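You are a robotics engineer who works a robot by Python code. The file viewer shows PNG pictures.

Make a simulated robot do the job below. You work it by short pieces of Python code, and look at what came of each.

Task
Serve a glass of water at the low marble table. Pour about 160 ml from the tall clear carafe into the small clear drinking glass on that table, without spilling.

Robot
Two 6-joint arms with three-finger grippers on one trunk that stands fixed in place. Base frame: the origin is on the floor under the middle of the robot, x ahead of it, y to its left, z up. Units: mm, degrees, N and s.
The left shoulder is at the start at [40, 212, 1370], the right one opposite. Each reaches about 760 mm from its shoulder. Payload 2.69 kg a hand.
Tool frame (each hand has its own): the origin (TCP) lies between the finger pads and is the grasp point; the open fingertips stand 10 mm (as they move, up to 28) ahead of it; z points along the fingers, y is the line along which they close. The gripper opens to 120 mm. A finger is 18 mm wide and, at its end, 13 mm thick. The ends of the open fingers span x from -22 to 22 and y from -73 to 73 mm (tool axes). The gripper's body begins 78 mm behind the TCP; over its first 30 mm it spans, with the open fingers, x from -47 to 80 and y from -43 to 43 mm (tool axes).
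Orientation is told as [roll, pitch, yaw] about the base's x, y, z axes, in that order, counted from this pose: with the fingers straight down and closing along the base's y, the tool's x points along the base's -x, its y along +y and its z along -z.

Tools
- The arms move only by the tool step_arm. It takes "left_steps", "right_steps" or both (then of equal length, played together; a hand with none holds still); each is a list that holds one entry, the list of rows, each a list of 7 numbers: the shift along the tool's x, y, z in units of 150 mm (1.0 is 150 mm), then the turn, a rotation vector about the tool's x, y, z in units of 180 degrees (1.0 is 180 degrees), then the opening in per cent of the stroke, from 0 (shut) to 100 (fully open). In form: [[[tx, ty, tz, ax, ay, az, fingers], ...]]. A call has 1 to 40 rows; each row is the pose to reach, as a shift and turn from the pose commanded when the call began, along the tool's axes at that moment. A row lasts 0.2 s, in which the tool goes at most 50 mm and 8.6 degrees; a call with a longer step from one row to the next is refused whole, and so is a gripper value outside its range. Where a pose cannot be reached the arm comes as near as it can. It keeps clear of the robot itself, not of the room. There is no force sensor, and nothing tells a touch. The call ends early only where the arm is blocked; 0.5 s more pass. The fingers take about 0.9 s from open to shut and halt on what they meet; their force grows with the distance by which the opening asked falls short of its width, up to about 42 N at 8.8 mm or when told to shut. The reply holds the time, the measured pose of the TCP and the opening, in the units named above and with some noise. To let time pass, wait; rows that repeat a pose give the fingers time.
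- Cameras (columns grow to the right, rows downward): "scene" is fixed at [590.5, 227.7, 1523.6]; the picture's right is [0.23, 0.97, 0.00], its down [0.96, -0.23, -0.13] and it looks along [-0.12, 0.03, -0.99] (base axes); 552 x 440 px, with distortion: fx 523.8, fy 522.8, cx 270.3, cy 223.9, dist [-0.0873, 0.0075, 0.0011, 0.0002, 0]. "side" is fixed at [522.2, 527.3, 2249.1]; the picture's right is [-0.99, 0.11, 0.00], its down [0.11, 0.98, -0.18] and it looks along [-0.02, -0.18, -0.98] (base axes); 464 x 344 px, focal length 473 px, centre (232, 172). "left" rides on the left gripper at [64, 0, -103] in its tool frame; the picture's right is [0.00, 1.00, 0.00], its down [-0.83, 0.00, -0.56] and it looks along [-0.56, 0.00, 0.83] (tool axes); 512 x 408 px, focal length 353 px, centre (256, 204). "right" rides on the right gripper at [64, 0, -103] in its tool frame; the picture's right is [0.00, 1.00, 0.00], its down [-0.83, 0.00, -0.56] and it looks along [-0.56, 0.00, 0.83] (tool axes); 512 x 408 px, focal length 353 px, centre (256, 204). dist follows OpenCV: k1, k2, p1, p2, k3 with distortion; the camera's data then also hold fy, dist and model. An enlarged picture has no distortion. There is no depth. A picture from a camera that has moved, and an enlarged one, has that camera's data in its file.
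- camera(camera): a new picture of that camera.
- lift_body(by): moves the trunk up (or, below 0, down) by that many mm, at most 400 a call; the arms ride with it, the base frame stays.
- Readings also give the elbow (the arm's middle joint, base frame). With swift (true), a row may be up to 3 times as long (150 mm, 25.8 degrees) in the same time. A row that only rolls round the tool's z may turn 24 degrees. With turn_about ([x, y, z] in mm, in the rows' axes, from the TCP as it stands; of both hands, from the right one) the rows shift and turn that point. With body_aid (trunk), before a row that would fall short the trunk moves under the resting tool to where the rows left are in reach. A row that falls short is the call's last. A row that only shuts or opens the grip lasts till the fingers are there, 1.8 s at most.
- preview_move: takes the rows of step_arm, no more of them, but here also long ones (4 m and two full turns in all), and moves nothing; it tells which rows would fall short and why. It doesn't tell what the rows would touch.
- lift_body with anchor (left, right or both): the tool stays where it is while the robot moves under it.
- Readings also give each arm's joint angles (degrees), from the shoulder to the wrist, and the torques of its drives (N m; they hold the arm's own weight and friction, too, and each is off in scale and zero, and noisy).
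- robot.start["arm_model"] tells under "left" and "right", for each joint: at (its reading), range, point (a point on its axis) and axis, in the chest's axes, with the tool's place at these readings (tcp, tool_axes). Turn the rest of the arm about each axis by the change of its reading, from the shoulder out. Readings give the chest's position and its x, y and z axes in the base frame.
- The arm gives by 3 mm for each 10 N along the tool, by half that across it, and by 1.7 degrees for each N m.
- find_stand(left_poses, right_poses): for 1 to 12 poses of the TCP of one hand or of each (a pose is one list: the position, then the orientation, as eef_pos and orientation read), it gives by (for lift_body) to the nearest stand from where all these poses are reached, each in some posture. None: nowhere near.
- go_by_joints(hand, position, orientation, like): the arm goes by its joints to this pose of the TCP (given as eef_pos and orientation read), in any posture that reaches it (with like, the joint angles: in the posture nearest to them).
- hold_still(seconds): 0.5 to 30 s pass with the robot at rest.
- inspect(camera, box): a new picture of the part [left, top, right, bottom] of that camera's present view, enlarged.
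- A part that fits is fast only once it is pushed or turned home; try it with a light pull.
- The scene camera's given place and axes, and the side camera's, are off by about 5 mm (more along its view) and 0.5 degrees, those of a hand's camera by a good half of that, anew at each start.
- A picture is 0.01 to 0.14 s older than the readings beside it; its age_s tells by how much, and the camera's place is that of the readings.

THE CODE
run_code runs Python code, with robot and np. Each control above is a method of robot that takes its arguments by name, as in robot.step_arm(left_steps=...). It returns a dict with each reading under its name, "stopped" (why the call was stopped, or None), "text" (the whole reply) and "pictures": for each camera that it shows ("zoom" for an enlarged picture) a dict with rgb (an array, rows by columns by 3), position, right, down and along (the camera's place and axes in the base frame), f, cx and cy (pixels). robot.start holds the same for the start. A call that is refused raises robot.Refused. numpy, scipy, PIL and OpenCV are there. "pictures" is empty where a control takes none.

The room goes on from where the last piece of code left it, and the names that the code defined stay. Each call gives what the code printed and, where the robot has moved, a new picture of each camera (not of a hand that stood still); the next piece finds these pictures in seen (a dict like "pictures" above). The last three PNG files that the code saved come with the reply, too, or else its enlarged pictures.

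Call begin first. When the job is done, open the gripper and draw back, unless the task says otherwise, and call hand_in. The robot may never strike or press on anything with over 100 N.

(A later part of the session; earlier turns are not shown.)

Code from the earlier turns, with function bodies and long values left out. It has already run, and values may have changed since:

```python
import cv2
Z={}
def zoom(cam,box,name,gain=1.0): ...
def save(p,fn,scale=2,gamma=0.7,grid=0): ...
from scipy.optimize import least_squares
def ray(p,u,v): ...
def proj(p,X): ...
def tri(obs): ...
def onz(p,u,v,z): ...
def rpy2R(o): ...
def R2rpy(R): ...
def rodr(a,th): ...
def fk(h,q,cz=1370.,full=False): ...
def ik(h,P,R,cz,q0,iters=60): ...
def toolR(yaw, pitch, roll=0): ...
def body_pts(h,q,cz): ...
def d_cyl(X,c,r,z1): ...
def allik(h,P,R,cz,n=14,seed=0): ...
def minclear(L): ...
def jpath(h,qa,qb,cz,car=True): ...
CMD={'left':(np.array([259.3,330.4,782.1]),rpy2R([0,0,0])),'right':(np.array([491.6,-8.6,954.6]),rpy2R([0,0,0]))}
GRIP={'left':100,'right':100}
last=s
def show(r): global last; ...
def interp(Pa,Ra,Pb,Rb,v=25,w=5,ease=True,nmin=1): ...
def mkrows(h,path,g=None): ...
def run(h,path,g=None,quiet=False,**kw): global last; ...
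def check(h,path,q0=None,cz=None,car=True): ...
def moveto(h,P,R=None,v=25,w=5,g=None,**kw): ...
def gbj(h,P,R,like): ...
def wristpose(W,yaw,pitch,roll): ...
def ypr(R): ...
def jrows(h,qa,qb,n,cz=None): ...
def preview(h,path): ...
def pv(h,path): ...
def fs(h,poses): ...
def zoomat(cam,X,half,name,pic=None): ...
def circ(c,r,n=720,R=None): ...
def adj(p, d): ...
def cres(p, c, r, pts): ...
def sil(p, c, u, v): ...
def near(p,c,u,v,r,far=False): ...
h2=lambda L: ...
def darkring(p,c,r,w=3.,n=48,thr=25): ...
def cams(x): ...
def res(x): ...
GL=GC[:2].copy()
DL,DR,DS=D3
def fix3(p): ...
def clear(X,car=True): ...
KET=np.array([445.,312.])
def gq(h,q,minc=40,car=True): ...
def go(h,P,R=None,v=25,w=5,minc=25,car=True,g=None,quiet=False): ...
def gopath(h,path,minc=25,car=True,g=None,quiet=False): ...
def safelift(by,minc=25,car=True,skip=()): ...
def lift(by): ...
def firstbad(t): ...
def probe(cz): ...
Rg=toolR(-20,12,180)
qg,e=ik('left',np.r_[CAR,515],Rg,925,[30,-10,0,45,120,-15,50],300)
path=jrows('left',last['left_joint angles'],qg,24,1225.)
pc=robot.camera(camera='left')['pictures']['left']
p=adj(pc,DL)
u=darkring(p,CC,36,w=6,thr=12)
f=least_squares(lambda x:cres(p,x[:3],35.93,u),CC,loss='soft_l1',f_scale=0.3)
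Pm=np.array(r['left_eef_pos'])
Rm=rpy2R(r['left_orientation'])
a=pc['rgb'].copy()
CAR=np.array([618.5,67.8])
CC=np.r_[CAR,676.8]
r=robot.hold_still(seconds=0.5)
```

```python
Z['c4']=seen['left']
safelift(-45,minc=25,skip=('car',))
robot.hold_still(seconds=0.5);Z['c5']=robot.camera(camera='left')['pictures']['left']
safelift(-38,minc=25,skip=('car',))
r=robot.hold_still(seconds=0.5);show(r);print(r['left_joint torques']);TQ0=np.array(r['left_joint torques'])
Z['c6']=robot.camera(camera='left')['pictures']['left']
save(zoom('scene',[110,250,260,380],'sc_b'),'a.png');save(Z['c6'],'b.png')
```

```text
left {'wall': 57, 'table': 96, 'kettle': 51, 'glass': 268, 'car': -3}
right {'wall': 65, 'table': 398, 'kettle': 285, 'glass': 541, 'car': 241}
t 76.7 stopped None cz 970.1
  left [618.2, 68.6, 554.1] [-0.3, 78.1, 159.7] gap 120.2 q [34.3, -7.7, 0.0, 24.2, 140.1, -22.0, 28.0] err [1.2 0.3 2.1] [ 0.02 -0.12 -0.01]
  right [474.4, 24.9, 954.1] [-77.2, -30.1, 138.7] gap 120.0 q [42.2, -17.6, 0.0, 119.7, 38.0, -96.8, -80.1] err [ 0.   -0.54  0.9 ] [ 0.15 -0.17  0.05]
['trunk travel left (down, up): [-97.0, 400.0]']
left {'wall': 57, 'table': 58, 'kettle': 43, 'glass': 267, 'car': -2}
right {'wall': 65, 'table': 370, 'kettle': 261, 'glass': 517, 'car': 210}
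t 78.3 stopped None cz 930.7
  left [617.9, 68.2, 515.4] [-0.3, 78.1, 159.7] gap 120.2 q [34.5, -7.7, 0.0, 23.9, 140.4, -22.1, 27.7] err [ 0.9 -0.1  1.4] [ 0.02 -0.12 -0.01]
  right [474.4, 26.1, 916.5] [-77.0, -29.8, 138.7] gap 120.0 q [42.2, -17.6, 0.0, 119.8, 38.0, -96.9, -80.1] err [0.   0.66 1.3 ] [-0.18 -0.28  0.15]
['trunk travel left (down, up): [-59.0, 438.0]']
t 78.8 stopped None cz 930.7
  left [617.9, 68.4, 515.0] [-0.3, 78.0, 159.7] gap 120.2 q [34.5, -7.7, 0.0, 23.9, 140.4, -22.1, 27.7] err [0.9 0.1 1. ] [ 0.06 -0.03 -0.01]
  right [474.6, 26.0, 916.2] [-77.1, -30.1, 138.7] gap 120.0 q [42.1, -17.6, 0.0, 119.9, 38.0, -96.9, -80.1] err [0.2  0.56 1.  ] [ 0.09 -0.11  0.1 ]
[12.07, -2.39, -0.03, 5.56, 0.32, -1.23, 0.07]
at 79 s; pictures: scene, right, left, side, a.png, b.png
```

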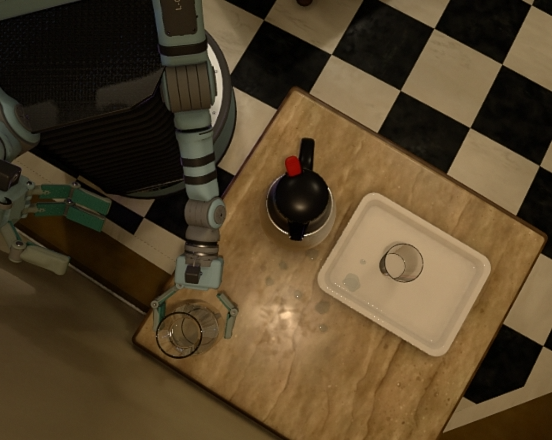

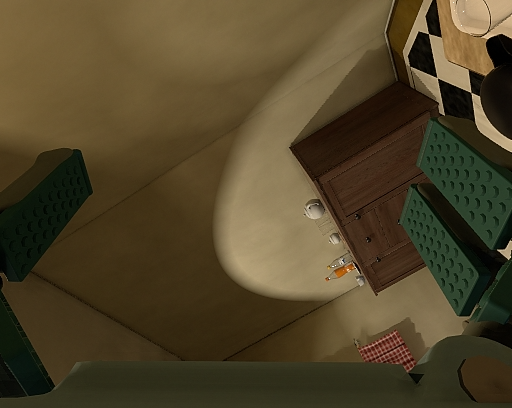

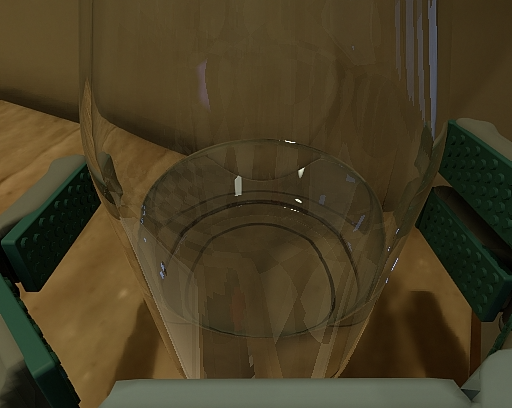

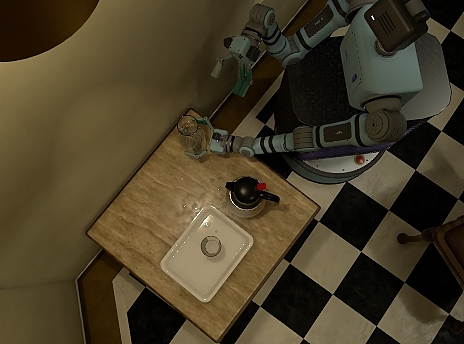

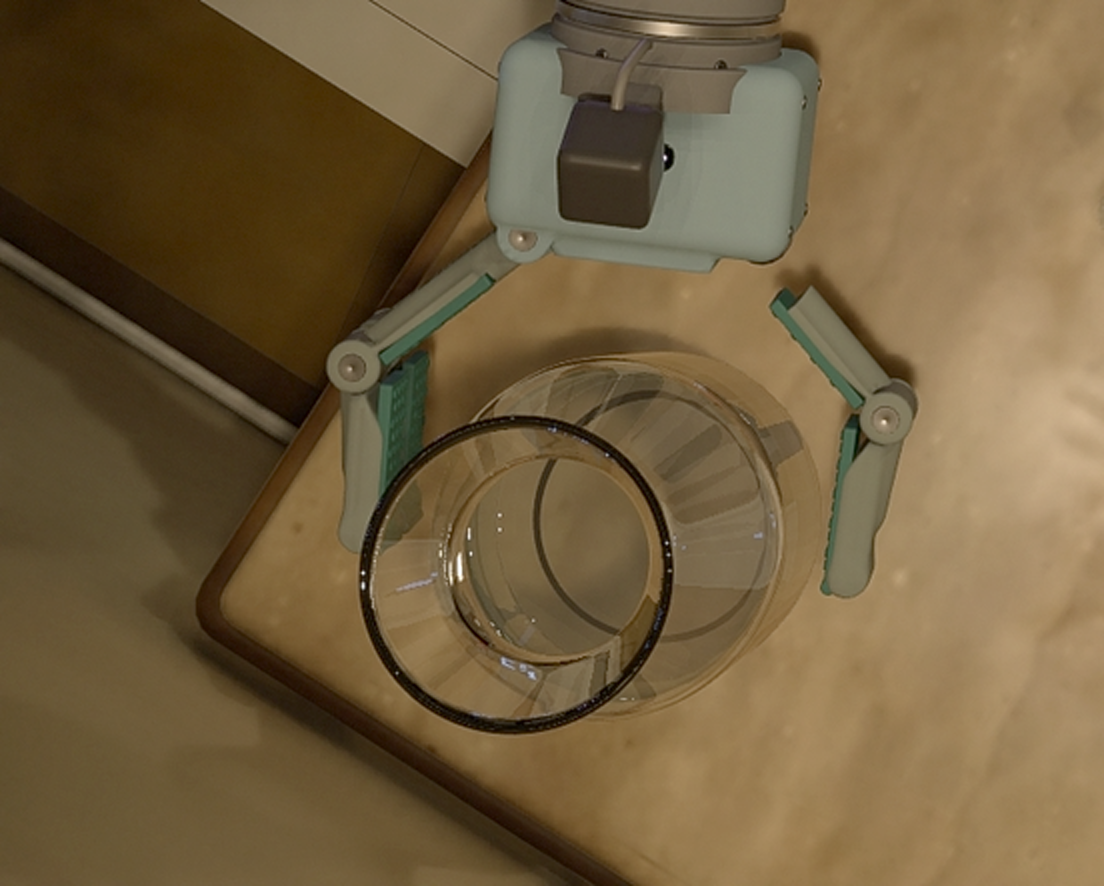

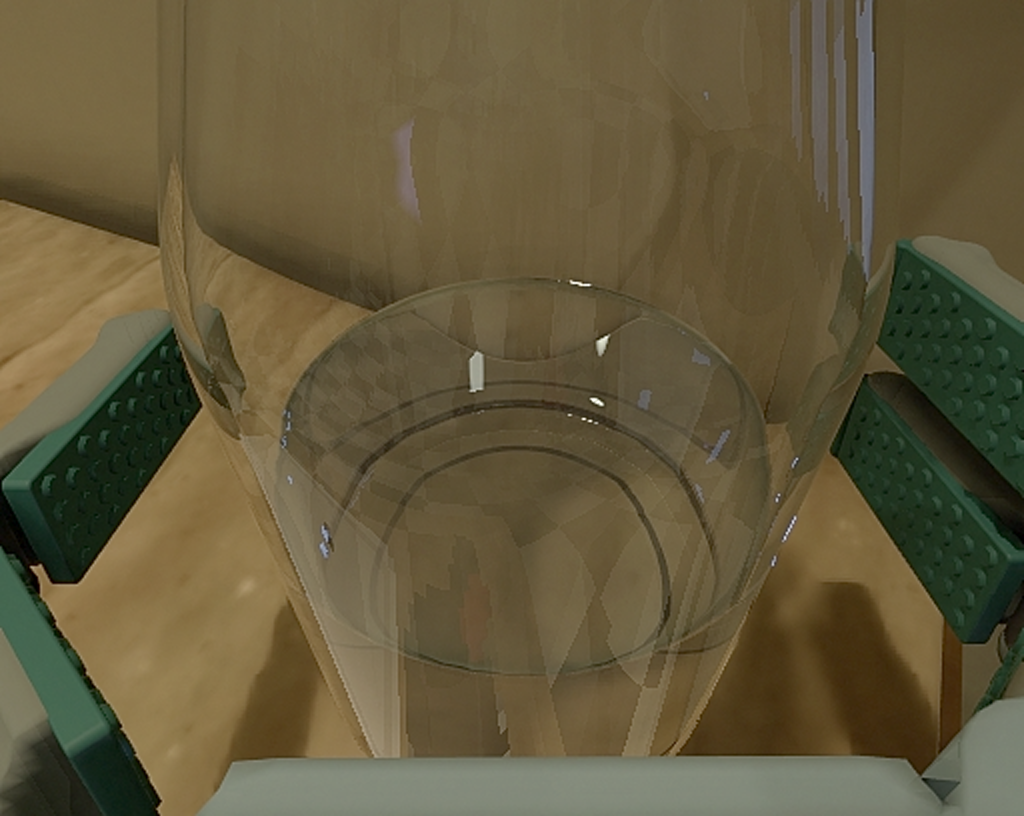

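```python
def torques(n=4):
    return np.mean([robot.hold_still(seconds=0.5)['left_joint torques'] for i in range(n)],0)
TQ0=torques();print(TQ0)
def grip(h,vals):
    rows=[[0,0,0,0,0,0,float(v)] for v in vals];GRIP[h]=vals[-1]
    r=robot.step_arm(**{h+'_steps':[rows]});show(r);return r
grip('left',[96,92,88,86]);
grip('left',[83,80,77,74,71,68,60,60]);
r=robot.hold_still(seconds=0.5);show(r)
PG=np.array(r['left_eef_pos']);RG=rpy2R(r['left_orientation']);CMDG=CMD['left'];CZG=r['chest position'][2];QG=r['left_joint angles']
p=zoom('scene',[110,250,260,380],'sc_c');save(p,'a.png')
for k in('sc_b','sc_c'):
    p=adj(Z[k],DS);u=darkring(p,CC,36,w=6,thr=12);f=least_squares(lambda x:cres(p,np.r_[x,CC[2]],35.93,u),CAR,loss='soft_l1',f_scale=0.3);print(k,f.x)
```

```text
[12.11 -2.57 -0.04  5.69  0.33 -1.21  0.07]
t 82.8 stopped None cz 930.7
  left [617.6, 68.6, 515.1] [-0.2, 77.9, 159.8] gap 104.1 q [34.2, -7.7, 0.0, 24.6, 139.5, -21.8, 28.6] err [0.6 0.3 1.1] [ 0.07  0.07 -0.  ]
  right [474.6, 26.1, 916.0] [-77.1, -30.1, 138.7] gap 120.0 q [42.1, -17.6, 0.0, 119.9, 38.0, -96.9, -80.2] err [0.2  0.66 0.8 ] [ 0.09 -0.11  0.1 ]
t 85.7 stopped None cz 930.7
  left [617.7, 68.6, 514.9] [-0.1, 77.9, 159.9] gap 95.9 q [34.5, -7.7, 0.0, 23.9, 140.5, -22.1, 27.7] err [0.7 0.3 0.9] [ 0.05  0.08 -0.  ]
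  right [474.5, 26.1, 916.1] [-77.2, -30.0, 138.5] gap 120.0 q [42.1, -17.6, 0.0, 119.9, 38.0, -96.9, -80.1] err [0.1  0.66 0.9 ] [ 0.08 -0.24 -0.15]
t 86.2 stopped None cz 930.7
  left [617.8, 68.5, 514.9] [0.1, 78.0, 159.9] gap 95.9 q [34.5, -7.7, 0.0, 23.8, 140.4, -22.1, 27.7] err [0.8 0.2 0.9] [-0.02 -0.   -0.2 ]
  right [474.5, 26.1, 916.1] [-77.2, -30.0, 138.5] gap 120.0 q [42.1, -17.6, 0.0, 119.9, 38.0, -96.9, -80.1] err [0.1  0.66 0.9 ] [ 0.08 -0.24 -0.15]
sc_b [618.86  68.3 ]
sc_c [618.74  67.11]
at 86 s; pictures: scene, left, side, a.png
```

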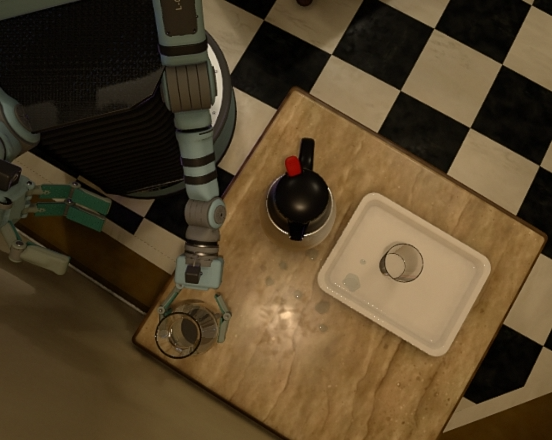

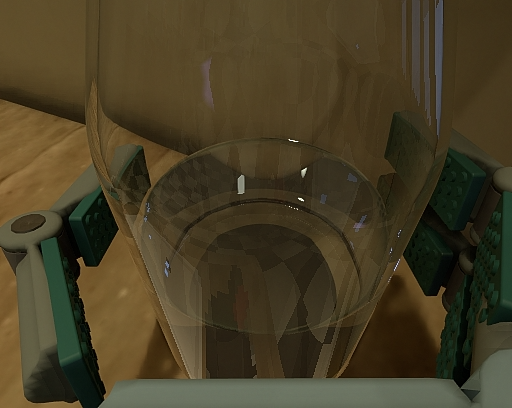

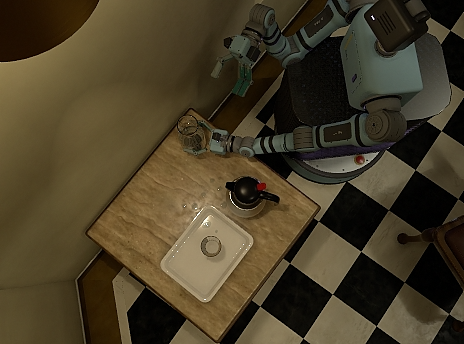

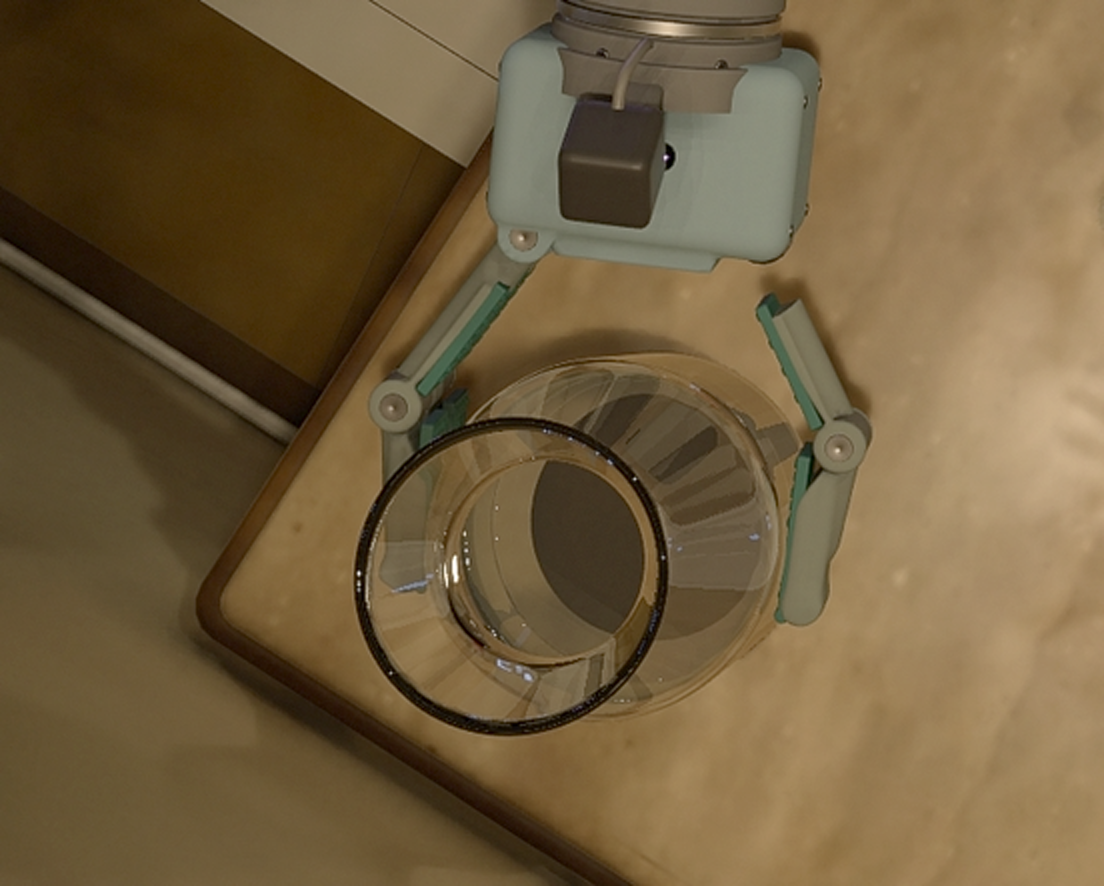

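```python
Z['g0']=seen['left']
lift(25)
TQ1=torques();r=robot.hold_still(seconds=0.5);show(r);print(TQ1-TQ0)
P,R,pts,axs=fk('left',r['left_joint angles'],r['chest position'][2],True)
arm=np.array([axs[i]@np.cross(P-pts[i],[0,0,9.81])/1000 for i in range(7)]);print('kg est',(TQ1-TQ0)/arm,arm)
Z['g1']=robot.camera(camera='left')['pictures']['left']
save(np.hstack([Z['g0']['rgb'],Z['g1']['rgb']]),'a.png',scale=1.5)
```

```text
t 87.3 stopped None cz 956.7
  left [617.3, 69.5, 538.4] [0.1, 77.8, 160.1] gap 95.9 q [33.4, -7.7, 0.0, 26.3, 137.9, -20.9, 30.3] err [ 0.3  1.2 -0.6] [0.05 0.19 0.  ]
  right [476.8, 25.3, 940.0] [-77.0, -30.1, 138.5] gap 120.0 q [42.1, -17.5, 0.0, 119.9, 38.1, -96.9, -80.1] err [ 2.4  -0.14 -0.2 ] [ 0.02 -0.05 -0.05]
['trunk travel left (down, up): [-84.0, 413.0]']
t 89.8 stopped None cz 956.7
  left [618.3, 68.7, 539.4] [0.0, 77.9, 160.0] gap 95.9 q [33.4, -7.7, 0.0, 26.3, 137.9, -20.9, 30.3] err [1.3 0.4 0.4] [0.03 0.09 0.  ]
  right [476.6, 25.3, 940.3] [-77.0, -30.1, 138.5] gap 120.0 q [42.1, -17.5, 0.0, 119.9, 38.1, -96.9, -80.1] err [ 2.2  -0.14  0.1 ] [ 0.02 -0.05 -0.05]
[ 5.11 -1.32 -0.02  4.    0.39 -1.64 -0.02]
kg est [ 0.9   1.13  -inf  1.02  1.02  0.9  62.96] [ 5.66 -1.17  0.    3.9   0.38 -1.82 -0.  ]
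at 90 s; pictures: scene, right, left, side, a.png
```

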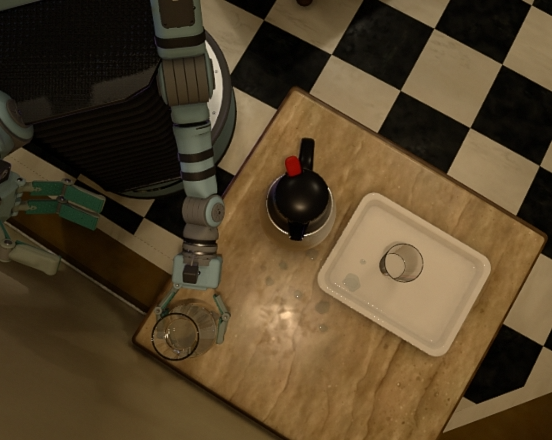

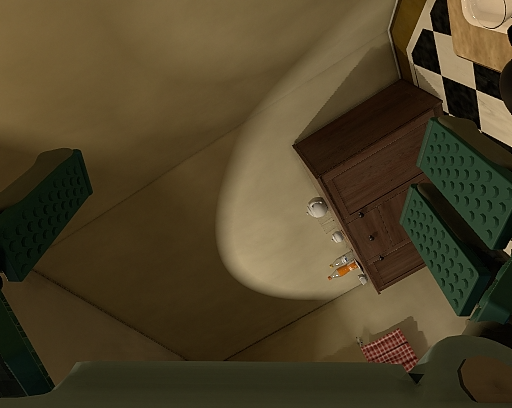

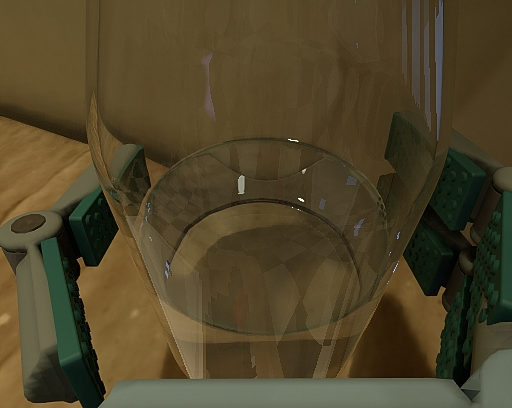

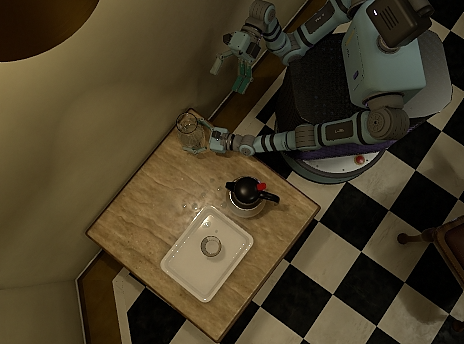

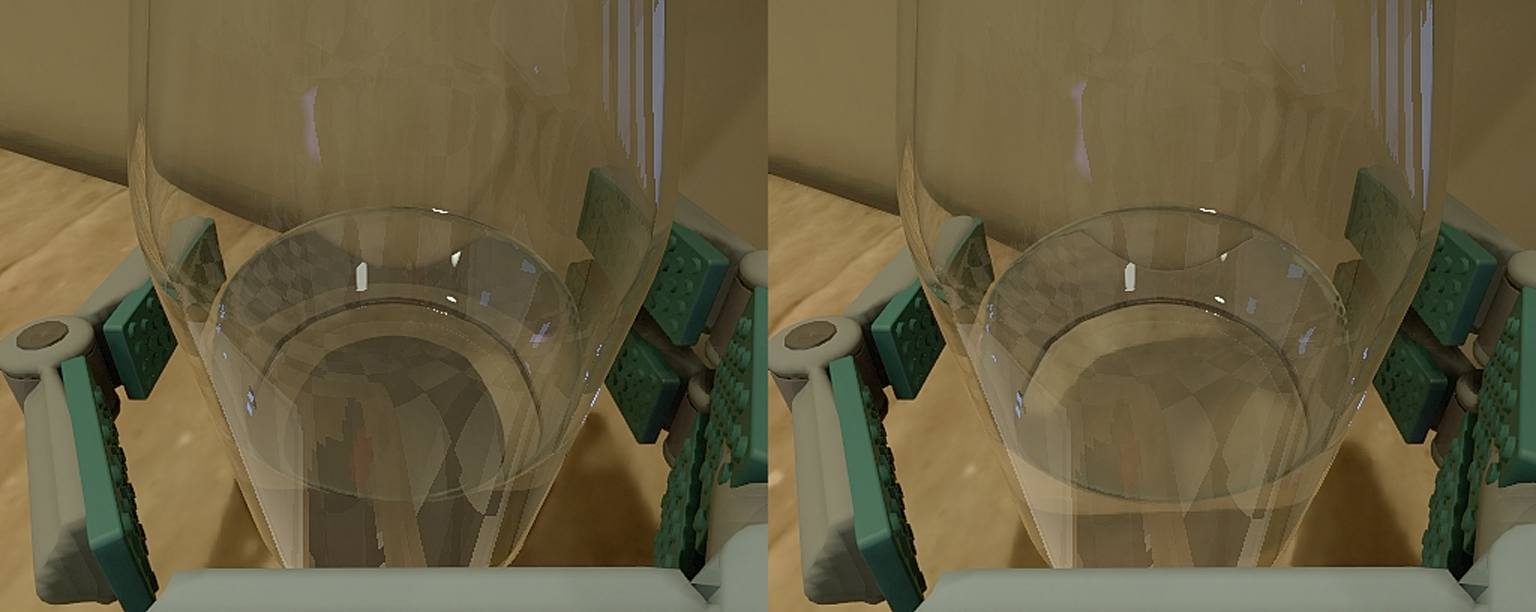

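```python
lift(325)
RIMT=RG.T@(np.array([618.4,66.7,676.8])-PG);AXT=RG.T@np.array([0,0,1.]);print(RIMT,AXT)
RUP=toolR(0,12,180)
def pourR(psi,t):
    ax=np.array([np.cos(np.radians(psi)),np.sin(np.radians(psi)),0])
    return rodr(ax,np.radians(t))@toolR(psi,12,180)
def dirv(psi): return np.array([np.sin(np.radians(psi)),-np.cos(np.radians(psi)),0])
def lipof(P,R,r=36.5):
    a=R@AXT;dn=np.array([0,0,-1.])+a*a[2];n=np.linalg.norm(dn)
    return P+R@RIMT+r*dn/max(n,1e-9)
def pourpose(psi,t,back=12,zl=548):
    R=pourR(psi,t);L=np.r_[GL,zl]-dirv(psi)*back
    return L-lipof(np.zeros(3),R),R
def car_pts(P,R):
    a=R@AXT;c=P+R@RIMT;e1=np.cross(a,R[:,2]);e1/=np.linalg.norm(e1);e2=np.cross(a,e1);L=[]
    for dpt,r in[(0,38),(20,31),(42,26),(70,30),(100,41),(130,49),(190,49),(249,49)]:
        for th in np.linspace(0,2*np.pi,24,endpoint=False):L.append(np.r_[c-a*dpt+r*(np.cos(th)*e1+np.sin(th)*e2),0])
    return np.array(L)
for psi in(32,38,44):
  for cz in(875,895):
    q=np.array([15,35,0,55,110,25,40.]);print('psi',psi,'cz',cz)
    for t in(76,82,88):
        P,R=pourpose(psi,t);q,e=ik('left',P,R,cz,q,200);print('  ',t,P,q,round(e),clear(body_pts('left',q,cz),False),clear(car_pts(P,R),False))
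```

```text
t 94.3 stopped None cz 1283.5
  left [617.2, 68.2, 863.7] [0.1, 77.9, 160.1] gap 95.9 q [34.1, -7.7, 0.0, 24.3, 140.1, -21.9, 28.0] err [ 0.2 -0.1 -0.3] [0.01 0.09 0.  ]
  right [477.3, 26.2, 1264.4] [-77.0, -30.1, 138.5] gap 120.0 q [41.7, -17.5, 0.0, 120.0, 38.1, -96.7, -80.4] err [ 2.9   0.76 -0.8 ] [ 0.02 -0.05 -0.05]
['trunk travel left (down, up): [-409.0, 88.0]']
[158.61   1.54 -32.5 ] [ 0.98  0.   -0.21]
psi 32 cz 875
   76 [495.54 630.98 545.75] [17.78 34.07  0.   47.41 89.06 24.86 52.49] 0 {'wall': 497, 'table': 28, 'kettle': 55, 'glass': 63} {'wall': 424, 'table': 49, 'kettle': 118, 'glass': 11}
   82 [495.89 630.4  563.14] [16.04 35.17  0.   52.72 96.66 26.01 39.44] 0 {'wall': 497, 'table': 43, 'kettle': 55, 'glass': 64} {'wall': 423, 'table': 75, 'kettle': 117, 'glass': 11}
   88 [497.21 628.29 580.37] [ 14.77  36.11   0.    57.37 102.61  27.37  27.72] 0 {'wall': 496, 'table': 58, 'kettle': 54, 'glass': 65} {'wall': 421, 'table': 101, 'kettle': 115, 'glass': 11}
psi 32 cz 895
   76 [495.54 630.98 545.75] [21.89 32.09  0.   36.81 71.21 26.05 68.93] 0 {'wall': 497, 'table': 28, 'kettle': 52, 'glass': 63} {'wall': 424, 'table': 49, 'kettle': 118, 'glass': 11}
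   82 [495.89 630.4  563.14] [19.11 33.18  0.   44.09 81.54 26.13 53.32] 0 {'wall': 497, 'table': 43, 'kettle': 53, 'glass': 64} {'wall': 423, 'table': 75, 'kettle': 117, 'glass': 11}
   88 [497.21 628.29 580.37] [17.16 34.11  0.   49.98 89.6  26.87 39.61] 0 {'wall': 496, 'table': 58, 'kettle': 52, 'glass': 65} {'wall': 421, 'table': 101, 'kettle': 115, 'glass': 11}
psi 38 cz 875
   76 [480.32 620.17 545.75] [ 14.46  32.05   0.    55.46 103.94  33.31  36.99] 0 {'wall': 489, 'table': 28, 'kettle': 34, 'glass': 63} {'wall': 427, 'table': 49, 'kettle': 114, 'glass': 11}
   82 [480.74 619.64 563.14] [ 13.29  33.06   0.    59.89 108.07  34.93  26.84] 0 {'wall': 489, 'table': 43, 'kettle': 33, 'glass': 64} {'wall': 426, 'table': 75, 'kettle': 114, 'glass': 11}
   88 [482.27 617.68 580.37] [ 12.5   33.89   0.    63.84 111.35  36.5   17.26] 0 {'wall': 489, 'table': 58, 'kettle': 31, 'glass': 65} {'wall': 425, 'table': 101, 'kettle': 113, 'glass': 11}
psi 38 cz 895
   76 [480.32 620.17 545.75] [17.32 30.2   0.   47.   92.29 32.48 48.01] 0 {'wall': 489, 'table': 28, 'kettle': 32, 'glass': 63} {'wall': 427, 'table': 49, 'kettle': 114, 'glass': 11}
   82 [480.74 619.64 563.14] [15.54 31.18  0.   52.56 98.09 33.74 36.22] 0 {'wall': 489, 'table': 43, 'kettle': 32, 'glass': 64} {'wall': 426, 'table': 75, 'kettle': 114, 'glass': 11}
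   88 [482.27 617.68 580.37] [ 14.31  31.99   0.    57.29 102.51  35.1   25.52] 0 {'wall': 489, 'table': 58, 'kettle': 30, 'glass': 65} {'wall': 425, 'table': 101, 'kettle': 113, 'glass': 11}
psi 44 cz 875
   76 [466.32 607.83 545.75] [ 13.04  29.41   0.    60.67 109.51  42.06  29.43] 0 {'wall': 480, 'table': 28, 'kettle': 8, 'glass': 63} {'wall': 428, 'table': 50, 'kettle': 112, 'glass': 11}
   82 [466.79 607.35 563.14] [ 12.18  30.31   0.    64.69 112.15  43.72  20.26] 0 {'wall': 481, 'table': 43, 'kettle': 7, 'glass': 64} {'wall': 428, 'table': 76, 'kettle': 111, 'glass': 11}
   88 [468.52 605.56 580.37] [ 11.72  31.03   0.    68.22 114.15  45.23  11.47] 0 {'wall': 480, 'table': 58, 'kettle': 4, 'glass': 65} {'wall': 428, 'table': 101, 'kettle': 111, 'glass': 11}
psi 44 cz 895
   76 [466.32 607.83 545.75] [ 15.28  27.71   0.    53.13 101.38  40.61  37.57] 0 {'wall': 480, 'table': 28, 'kettle': 8, 'glass': 63} {'wall': 428, 'table': 50, 'kettle': 112, 'glass': 11}
   82 [466.79 607.35 563.14] [ 13.98  28.58   0.    57.95 104.92  42.13  27.49] 0 {'wall': 481, 'table': 43, 'kettle': 7, 'glass': 64} {'wall': 428, 'table': 76, 'kettle': 111, 'glass': 11}
   88 [468.52 605.56 580.37] [ 13.16  29.28   0.    62.09 107.57  43.56  18.03] 0 {'wall': 480, 'table': 58, 'kettle': 4, 'glass': 65} {'wall': 428, 'table': 101, 'kettle': 111, 'glass': 11}
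at 94 s; pictures: scene, right, left, side
```

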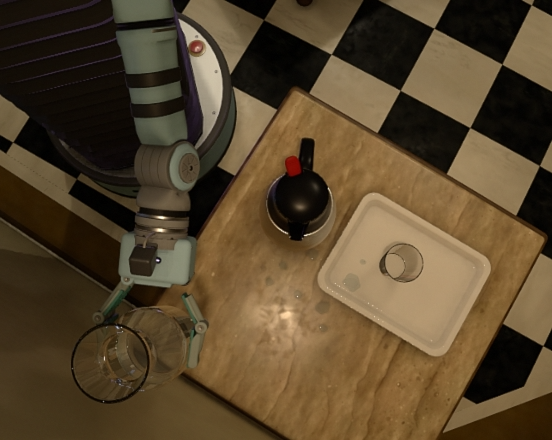

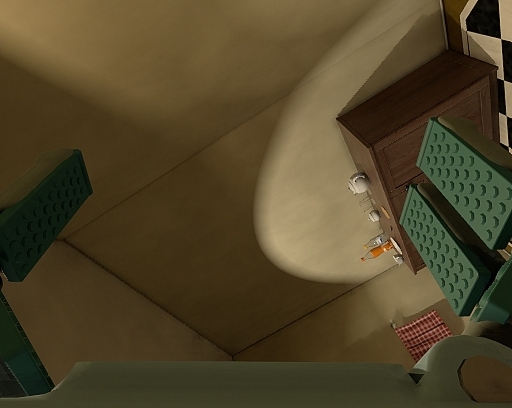

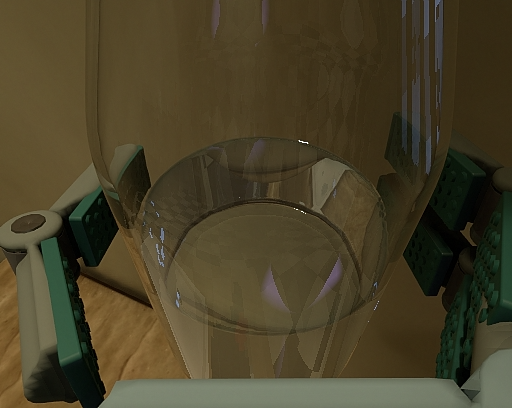

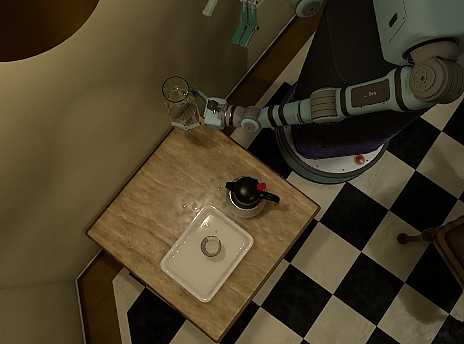

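```python
PSI=32.;CZP=890.
cz=1370-last['trunk travel left (down, up)'][1];DZ=cz-CZP;print(cz,DZ)
for z0,psi0 in((560,32),(560,38),(575,32),(550,34)):
    q,e=ik('left',np.array([490,622,z0]),pourR(psi0,0),CZP,[10,40,0,60,140,15,85],200);print(z0,psi0,q,round(e))
Ppp=np.array([490,622,555.]);Rpp=pourR(35,0)
qpp,e=ik('left',Ppp,Rpp,CZP,[10,40,0,60,140,15,85],200);print(qpp,e)
qa=np.array(last['left_joint angles'])
qa,_=ik('left',*CMD['left'],cz,qa,200)
ts=(1-np.cos(np.linspace(0,np.pi,61)[1:]))/2
carry=[fk('left',qa*(1-t)+qpp*t,cz) for t in ts]
print('tilt',[np.degrees(np.arccos((R@AXT)[2])).round(1).item() for P,R in carry][::5],[int(P[2]) for P,R in carry][::5])
print(minclear([clear(car_pts(P,R),False) for P,R in carry]))
Q=check('left',carry,car=False);print(pv('left',carry[1::2]))
```

```text
1282.0 392.0
560 32 [  8.72  42.53   0.    60.08 127.86  11.5   98.13] 0
560 38 [ 10.17  40.01   0.    61.9  133.77  19.57  90.58] 0
575 32 [  7.19  44.46   0.    64.45 140.46  13.81  87.46] 0
550 34 [ 10.2   40.52   0.    57.69 121.88  12.86 102.45] 0
[  9.83  40.72   0.    59.67 128.31  14.89  96.38] 0.11164130440343262
tilt [0.0, 1.0, 3.1, 5.8, 8.5, 10.3, 10.8, 9.7, 7.5, 4.7, 2.1, 0.5] [863, 858, 846, 832, 821, 818, 826, 845, 872, 902, 927, 942]
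{'wall': 56, 'table': 296, 'kettle': 60, 'glass': 196}
check n 60 maxerr 0.5 max dq [ 1.54  1.29  0.    3.57 34.75  1.61 36.17] qend [ 10.    40.54   0.    59.19 127.05  14.67  97.47] min|q6| 0.3 {'wall': 57, 'table': 369, 'kettle': 114, 'glass': 264}
left hand would fall short: row 17, 18 (row 17: the arm can't take that pose from this posture; short by 28.0 mm and 3.0 degrees; another posture of the arm reaches the last pose; with body_aid the robot looks for a place from which the rows are in reach)
at 94 s; pictures: scene, side
```

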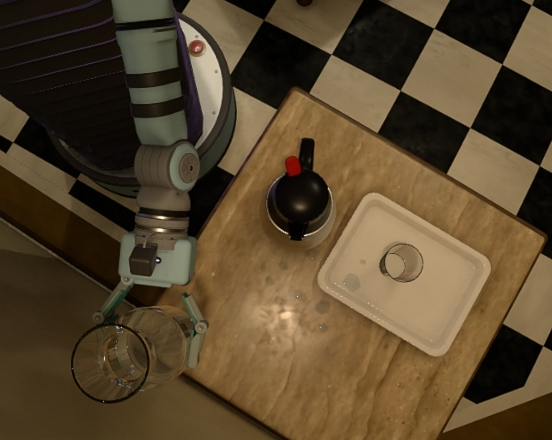

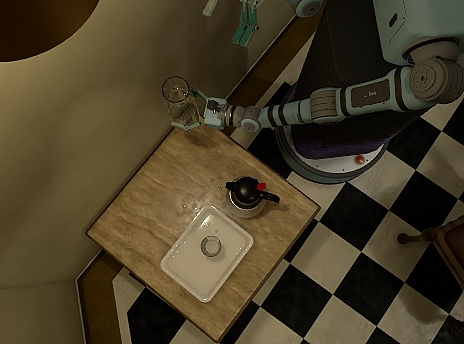

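```python
go('left',[615,72,cz-358],toolR(-19,12,180),v=12,w=3,car=False)
cz=last['chest position'][2]
qa,_=ik('left',*CMD['left'],cz,last['left_joint angles'],200);print(qa,cz)
ts=(1-np.cos(np.linspace(0,np.pi,41)[1:]))/2
carry=[fk('left',qa*(1-t)+qpp*t,cz) for t in ts]
print('tilt',[np.degrees(np.arccos((R@AXT)[2])).round(1).item() for P,R in carry][::4],[int(P[2]) for P,R in carry][::4])
print(minclear([clear(car_pts(P,R),False) for P,R in carry]))
Q=check('left',carry,car=False);print(pv('left',carry))
```

```text
check n 8 maxerr 0.2 max dq [ 2.81  0.28  0.    7.71 16.68  3.24 16.83] qend [ 23.1   -9.24   0.    58.99  62.7  -14.7  106.32] min|q6| 13.4 {'wall': 57, 'table': 409, 'kettle': 203, 'glass': 424}
t 97.1 stopped None cz 1283.3
  left [615.2, 74.5, 924.7] [-0.1, 77.9, 161.4] gap 95.9 q [22.4, -9.3, 0.0, 60.8, 58.8, -14.9, 110.3] err [0.2 2.5 0.7] [0.05 0.09 0.5 ]
  right [476.1, 25.1, 1265.6] [-77.0, -30.1, 138.5] gap 120.0 q [41.9, -17.6, 0.0, 119.9, 38.0, -96.8, -80.3] err [ 1.7  -0.34  0.4 ] [ 0.02 -0.05 -0.05]
[ 23.08  -9.25   0.    59.1   62.31 -14.74 106.71] 1283.3
tilt [0.0, 0.3, 0.8, 1.4, 1.7, 1.6, 1.3, 0.8, 0.4, 0.1] [923, 918, 908, 897, 890, 892, 902, 918, 934, 945]
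{'wall': 61, 'table': 374, 'kettle': 123, 'glass': 269}
check n 40 maxerr 0.2 max dq [0.65 1.96 0.   1.67 5.58 1.16 3.49] qend [  9.84  40.72   0.    59.67 128.3   14.88  96.4 ] min|q6| 0.1 {'wall': 60, 'table': 434, 'kettle': 171, 'glass': 334}
left hand would fall short: row 21 (row 21: joint 6 at its end (1 is at the shoulder); short by 20.0 mm and 2.0 degrees; another posture of the arm reaches the last pose; with body_aid the robot looks for a place from which the rows are in reach)
at 97 s; pictures: scene, left, side
```

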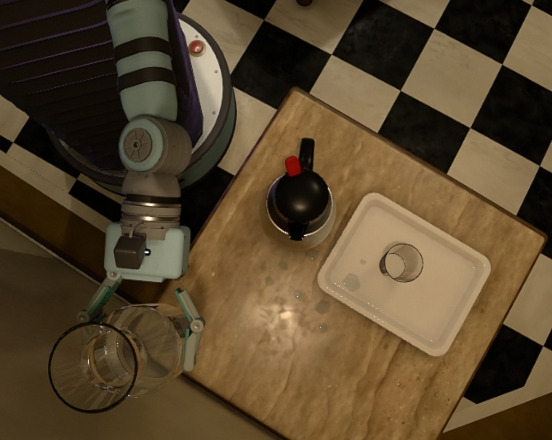

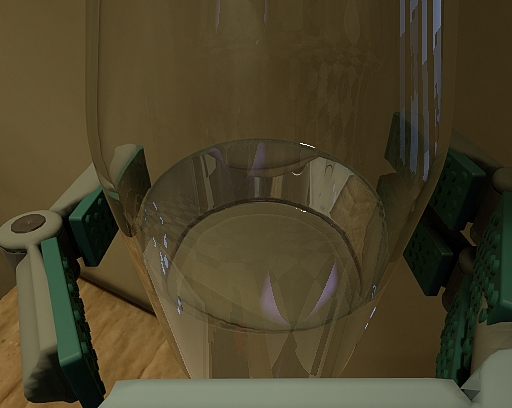

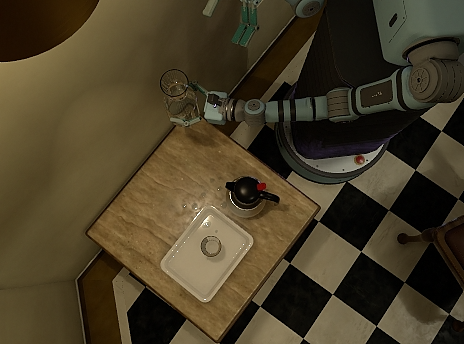

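```python
def ejrows(h,qa,qb,n):
    cz=last['chest position'][2];ts=(1-np.cos(np.linspace(0,np.pi,n+1)[1:]))/2
    return [fk(h,np.array(qa)*(1-t)+np.array(qb)*t,cz) for t in ts]
qm=(qa+qpp)/2;qm1=qm.copy();qm1[5]=-5;qm2=qm.copy();qm2[5]=5
qm1[1]-=2;qm2[1]+=2
path=ejrows('left',qa,qm1,24);print(minclear([clear(car_pts(P,R),False) for P,R in path]),max(np.degrees(np.arccos((R@AXT)[2])) for P,R in path))
gopath('left',path,car=False)
qn=np.array(last['left_joint angles']);qm2=qn.copy();qm2[5]=5.5;qm2[1]+=2
P,R=fk('left',qm2,last['chest position'][2]);print(qm2,np.degrees(np.arccos((R@AXT)[2])),clear(car_pts(P,R),False))
gq('left',qm2,car=False)
```

```text
{'wall': 61, 'table': 365, 'kettle': 116, 'glass': 269} 4.801897320888694
check n 24 maxerr 0.2 max dq [0.65 1.5  0.   1.67 3.53 0.64 3.49] qend [ 16.45  13.74   0.    59.43  94.69  -4.99 102.17] min|q6| 5.0 {'wall': 61, 'table': 428, 'kettle': 165, 'glass': 326}
t 102.2 stopped None cz 1282.9
  left [582.9, 325.8, 887.5] [17.1, 75.2, -160.3] gap 95.9 q [15.6, 14.1, 0.0, 61.5, 80.5, -5.0, 116.7] err [-1.85  1.17  3.83] [ 0.06  0.15 -0.02]
  right [475.4, 26.4, 1265.0] [-77.0, -30.1, 138.5] gap 120.0 q [41.9, -17.6, 0.0, 119.9, 38.0, -96.8, -80.2] err [ 1.    0.96 -0.2 ] [ 0.02 -0.05 -0.05]
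[ 15.6  16.1   0.   61.5  80.5   5.5 116.7] 2.599255546553088 {'wall': 300, 'table': 391, 'kettle': 141, 'glass': 286}
jpath {'wall': 241, 'table': 431, 'kettle': 168, 'glass': 330}
t 103.2 stopped None cz 1282.9
  left [580.2, 381.6, 908.2] [3.3, 80.4, -163.8] gap 95.9 q [15.2, 16.4, 0.0, 62.3, 85.1, 5.4, 112.4] err [0.47 0.88 0.18] [-0.17  0.12  0.06]
  right [475.5, 26.2, 1264.9] [-77.0, -30.1, 138.5] gap 120.0 q [41.9, -17.6, 0.0, 119.9, 38.0, -96.8, -80.2] err [ 1.1   0.76 -0.3 ] [ 0.02 -0.05 -0.05]
at 103 s; pictures: scene, left, side
```

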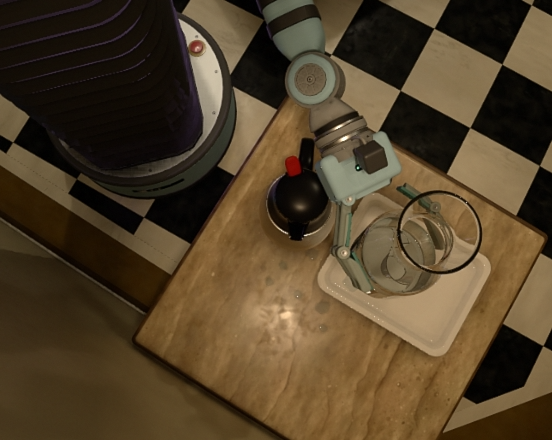

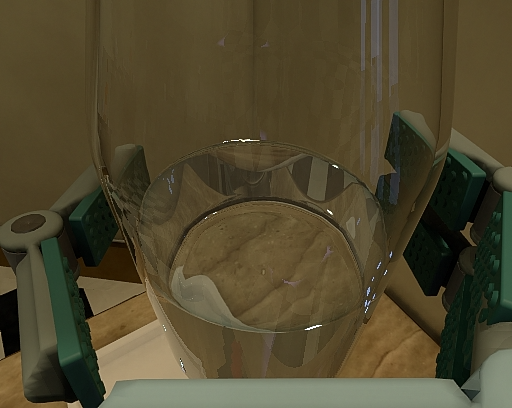

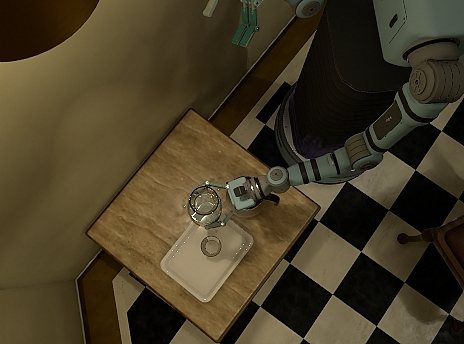

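```python
def fakecam(P,R):
    return {'position':P+R@[64,0,-103],'right':R@[0,1.,0],'down':R@np.array([-.83,0,-.558]),'along':R@np.array([-.558,0,.83]),'f':352.7,'cx':256,'cy':204}
for q1,q2,q4 in((37,-15.5,40),(38,-16,30),(38,-16,50),(40,-16.5,25),(42,-17,40)):
  W=fk('right',[q1,q2,0,q4,0,0,0],CZP,True)[2][5]
  for yaw,pitch,roll in((62,0,180),(68,-8,180),(58,5,-150)):
    Pp,Rp=wristpose(W,yaw,pitch,roll);q,e=ik('right',Pp,Rp,CZP,[q1,q2,0,q4,80,-45,90],200);c=fakecam(Pp,Rp);cp=c['position']
    tgt=np.r_[GL-[36,0],470];dd=(tgt-cp)[:2];dd/=np.linalg.norm(dd);off=abs(np.cross(np.r_[dd,0],np.r_[KET-cp[:2],0])[2])-76
    print(q,(yaw,pitch,roll),round(e),'cam',cp.round(),'uv',proj(c,[np.r_[GL,430],np.r_[GL,630]]).round().ravel(),'los',round(off),clear(body_pts('right',q,CZP),False))
```

```text
[ 36.92 -15.51   0.    40.18  86.96 -50.91  75.02] (62, 0, 180) 0 cam [509.  24. 670.] uv [156. 171. 127.  11.] los 17 {'wall': 67, 'table': 129, 'kettle': 84, 'glass': 295}
[ 36.96 -15.51   0.    40.1   94.2  -58.97  71.23] (68, -8, 180) 0 cam [495.  20. 686.] uv [201. 223. 190.  83.] los 11 {'wall': 67, 'table': 144, 'kettle': 80, 'glass': 310}
[ 36.99 -15.51   0.    40.02  81.77 -45.87 108.58] (58, 5, -150) 0 cam [546.   7. 651.] uv [193. 186.  89.  64.] los 31 {'wall': 67, 'table': 104, 'kettle': 100, 'glass': 300}
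[ 37.84 -16.02   0.    30.35  94.2  -50.42  63.46] (62, 0, 180) 0 cam [496.  34. 641.] uv [164. 153. 136. -21.] los 11 {'wall': 83, 'table': 99, 'kettle': 62, 'glass': 285}
[ 37.93 -16.01   0.    30.16  99.5  -59.49  60.74] (68, -8, 180) 0 cam [481.  30. 656.] uv [210. 206. 200.  57.] los 5 {'wall': 83, 'table': 116, 'kettle': 67, 'glass': 298}
[ 38.02 -16.     0.    29.95  90.69 -44.71  95.87] (58, 5, -150) 0 cam [533.  17. 622.] uv [189. 166.  79.  32.] los 26 {'wall': 83, 'table': 74, 'kettle': 80, 'glass': 286}
[ 37.98 -16.01   0.    50.04  78.09 -51.79  88.94] (62, 0, 180) 0 cam [524.  21. 719.] uv [151. 201. 122.  58.] los 22 {'wall': 55, 'table': 177, 'kettle': 98, 'glass': 309}
[ 37.99 -16.01   0.    50.03  87.38 -58.28  84.01] (68, -8, 180) 0 cam [509.  17. 734.] uv [193. 251. 181. 122.] los 17 {'wall': 55, 'table': 191, 'kettle': 102, 'glass': 326}
[ 37.98 -16.01   0.    50.06  71.43 -47.89 123.42] (58, 5, -150) 0 cam [561.   4. 699.] uv [204. 213. 109. 106.] los 36 {'wall': 54, 'table': 152, 'kettle': 117, 'glass': 316}
[ 39.85 -16.52   0.    25.33  97.09 -50.04  59.36] (62, 0, 180) 0 cam [496.  40. 638.] uv [165. 153. 137. -24.] los 11 {'wall': 88, 'table': 96, 'kettle': 55, 'glass': 278}
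[ 39.77 -16.52   0.    25.5  101.47 -59.32  57.3 ] (68, -8, 180) 0 cam [481.  36. 654.] uv [211. 206. 202.  55.] los 5 {'wall': 88, 'table': 112, 'kettle': 61, 'glass': 292}
[ 39.94 -16.51   0.    25.14  93.96 -44.12  91.61] (58, 5, -150) 0 cam [532.  23. 619.] uv [190. 166.  77.  29.] los 26 {'wall': 88, 'table': 71, 'kettle': 73, 'glass': 280}
[ 41.98 -17.01   0.    40.05  82.99 -49.28  81.39] (62, 0, 180) 0 cam [530.  37. 710.] uv [148. 203. 117.  54.] los 24 {'wall': 61, 'table': 169, 'kettle': 84, 'glass': 290}
[ 41.98 -17.01   0.    40.06  91.38 -56.7   76.75] (68, -8, 180) 0 cam [515.  33. 726.] uv [191. 252. 178. 118.] los 19 {'wall': 61, 'table': 180, 'kettle': 87, 'glass': 308}
[ 41.99 -17.01   0.    40.02  76.83 -44.74 115.75] (58, 5, -150) 0 cam [567.  19. 691.] uv [201. 216. 102. 105.] los 38 {'wall': 61, 'table': 144, 'kettle': 104, 'glass': 298}
at 103 s; pictures: none, as the robot has not moved
```

```python
W=fk('right',[37,-15.5,0,40,0,0,0],CZP,True)[2][5]
Pp,Rp=wristpose(W,61,0,-150);qobs,e=ik('right',Pp,Rp,CZP,[37,-15.5,0,40,80,-45,100],300);print(qobs,e,clear(body_pts('right',qobs,CZP),False))
cz=last['chest position'][2];qr=np.array(last['right_joint angles'])
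Lp=np.vstack([body_pts('left',last['left_joint angles'],cz),car_pts(*CMD['left'])])
def armgap(qa,qb):
    m=1e9
    for t in np.linspace(0,1,21):
        X=body_pts('right',np.array(qa)*(1-t)+np.array(qb)*t,cz)
        m=min(m,(np.linalg.norm(X[:,None,:3]-Lp[None,:,:3],axis=2)-X[:,3:4]-Lp[None,:,3]).min())
    return round(m)
qmid=np.array([40,-17,0,85,62,-85,20])
for a,b in((qr,qobs),(qr,qmid),(qmid,qobs)):print(jpath('right',a,b,cz,False),armgap(a,b))
print(pv('right',jrows('right',qr,qmid,14)+jrows('right',qmid,qobs,14)))
if min(armgap(qr,qmid),armgap(qmid,qobs))>50:
    gq('right',qmid,car=False);gq('right',qobs,car=False)
    robot.hold_still(seconds=1)
    P,R=np.array(last['left_eef_pos']),rpy2R(last['left_orientation'])
    save(zoomat('right',P+R@AXT*37,150,'rc1'),'a.png')
```

```text
[ 36.97 -15.51   0.    40.08  87.34 -49.94 104.74] 0.048052289003360615 {'wall': 67, 'table': 119, 'kettle': 96, 'glass': 307}
{'wall': 42, 'table': 512, 'kettle': 341, 'glass': 539} 156
{'wall': 46, 'table': 661, 'kettle': 435, 'glass': 656} 228
{'wall': 43, 'table': 512, 'kettle': 341, 'glass': 539} 156
right hand would fall short: row 20 (row 20: the arm would meet the robot's body; short by 10.0 mm and 287.0 degrees; another posture of the arm reaches the last pose; with body_aid the robot looks for a place from which the rows are in reach)
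jpath {'wall': 46, 'table': 661, 'kettle': 435, 'glass': 656}
t 105.8 stopped None cz 1282.9
  left [580.0, 381.8, 908.1] [3.3, 80.4, -163.9] gap 95.9 q [15.2, 16.4, 0.0, 62.4, 86.4, 5.4, 111.1] err [0.27 1.08 0.08] [-0.17  0.12 -0.04]
  right [488.0, 103.2, 1176.5] [82.6, -16.1, -7.2] gap 120.0 q [39.9, -17.0, 0.0, 85.7, 62.0, -85.5, 20.6] err [ 0.84 -1.23  0.92] [-0.18  0.22  0.04]
jpath {'wall': 43, 'table': 512, 'kettle': 341, 'glass': 539}
t 107.6 stopped None cz 1282.9
  left [580.1, 381.8, 908.0] [3.3, 80.4, -163.9] gap 95.9 q [15.2, 16.4, 0.0, 62.4, 86.5, 5.4, 111.0] err [ 0.37  1.08 -0.02] [-0.17  0.12 -0.04]
  right [560.1, 113.0, 998.7] [-90.4, 59.5, 151.0] gap 120.0 q [36.7, -15.4, 0.0, 40.7, 87.4, -50.6, 105.4] err [-1.07 -0.47 -0.56] [0.43 0.33 0.35]
at 109 s; pictures: scene, right, side, a.png
```

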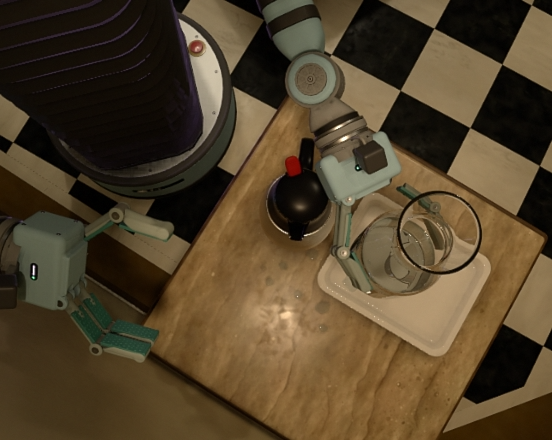

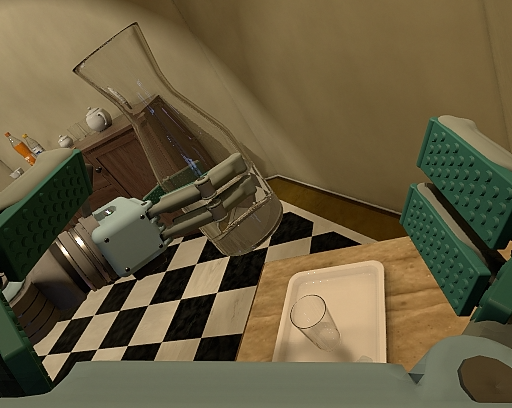

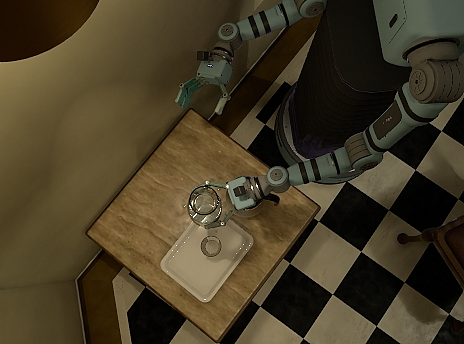

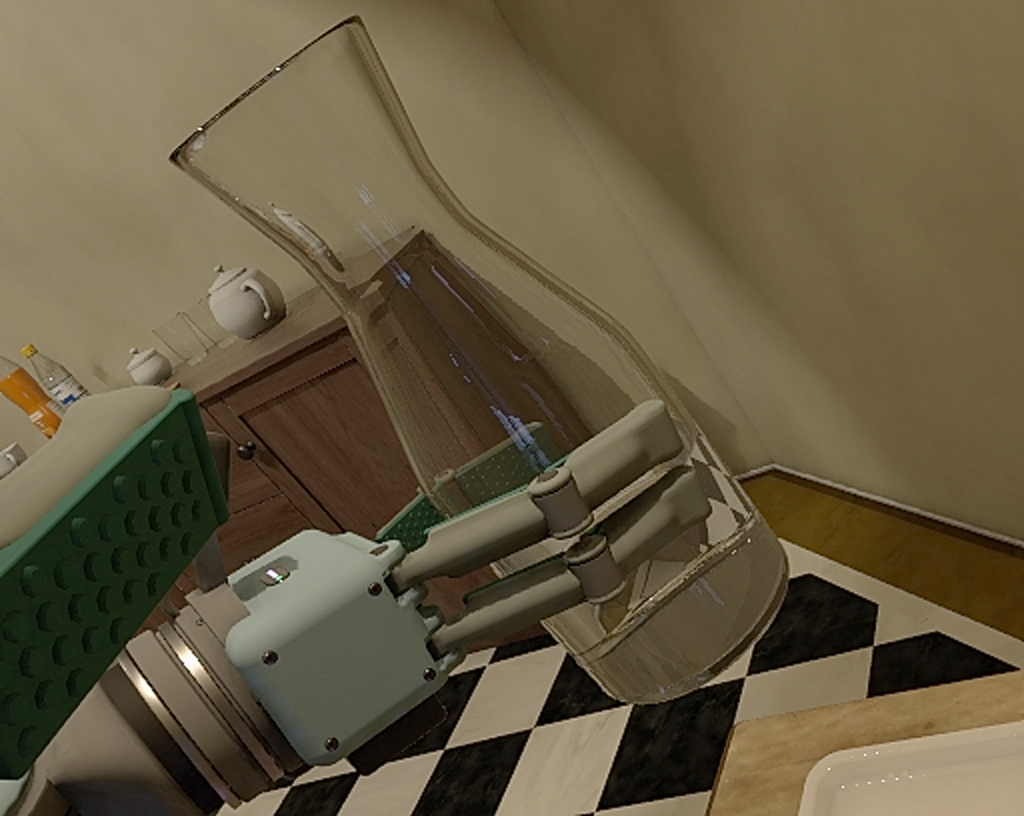

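```python
PL1,RL1=np.array(last['left_eef_pos']),rpy2R(last['left_orientation'])
a1=RL1@AXT;c1=PL1+RL1@RIMT
save(zoomat('right',c1-a1*40,62,'rc2'),'a.png')
save(zoomat('right',c1-a1*110,66,'rc3'),'b.png')
save(zoomat('right',c1-a1*215,66,'rc4'),'c.png')
```

```text
at 109 s; pictures: a.png, b.png, c.png
```

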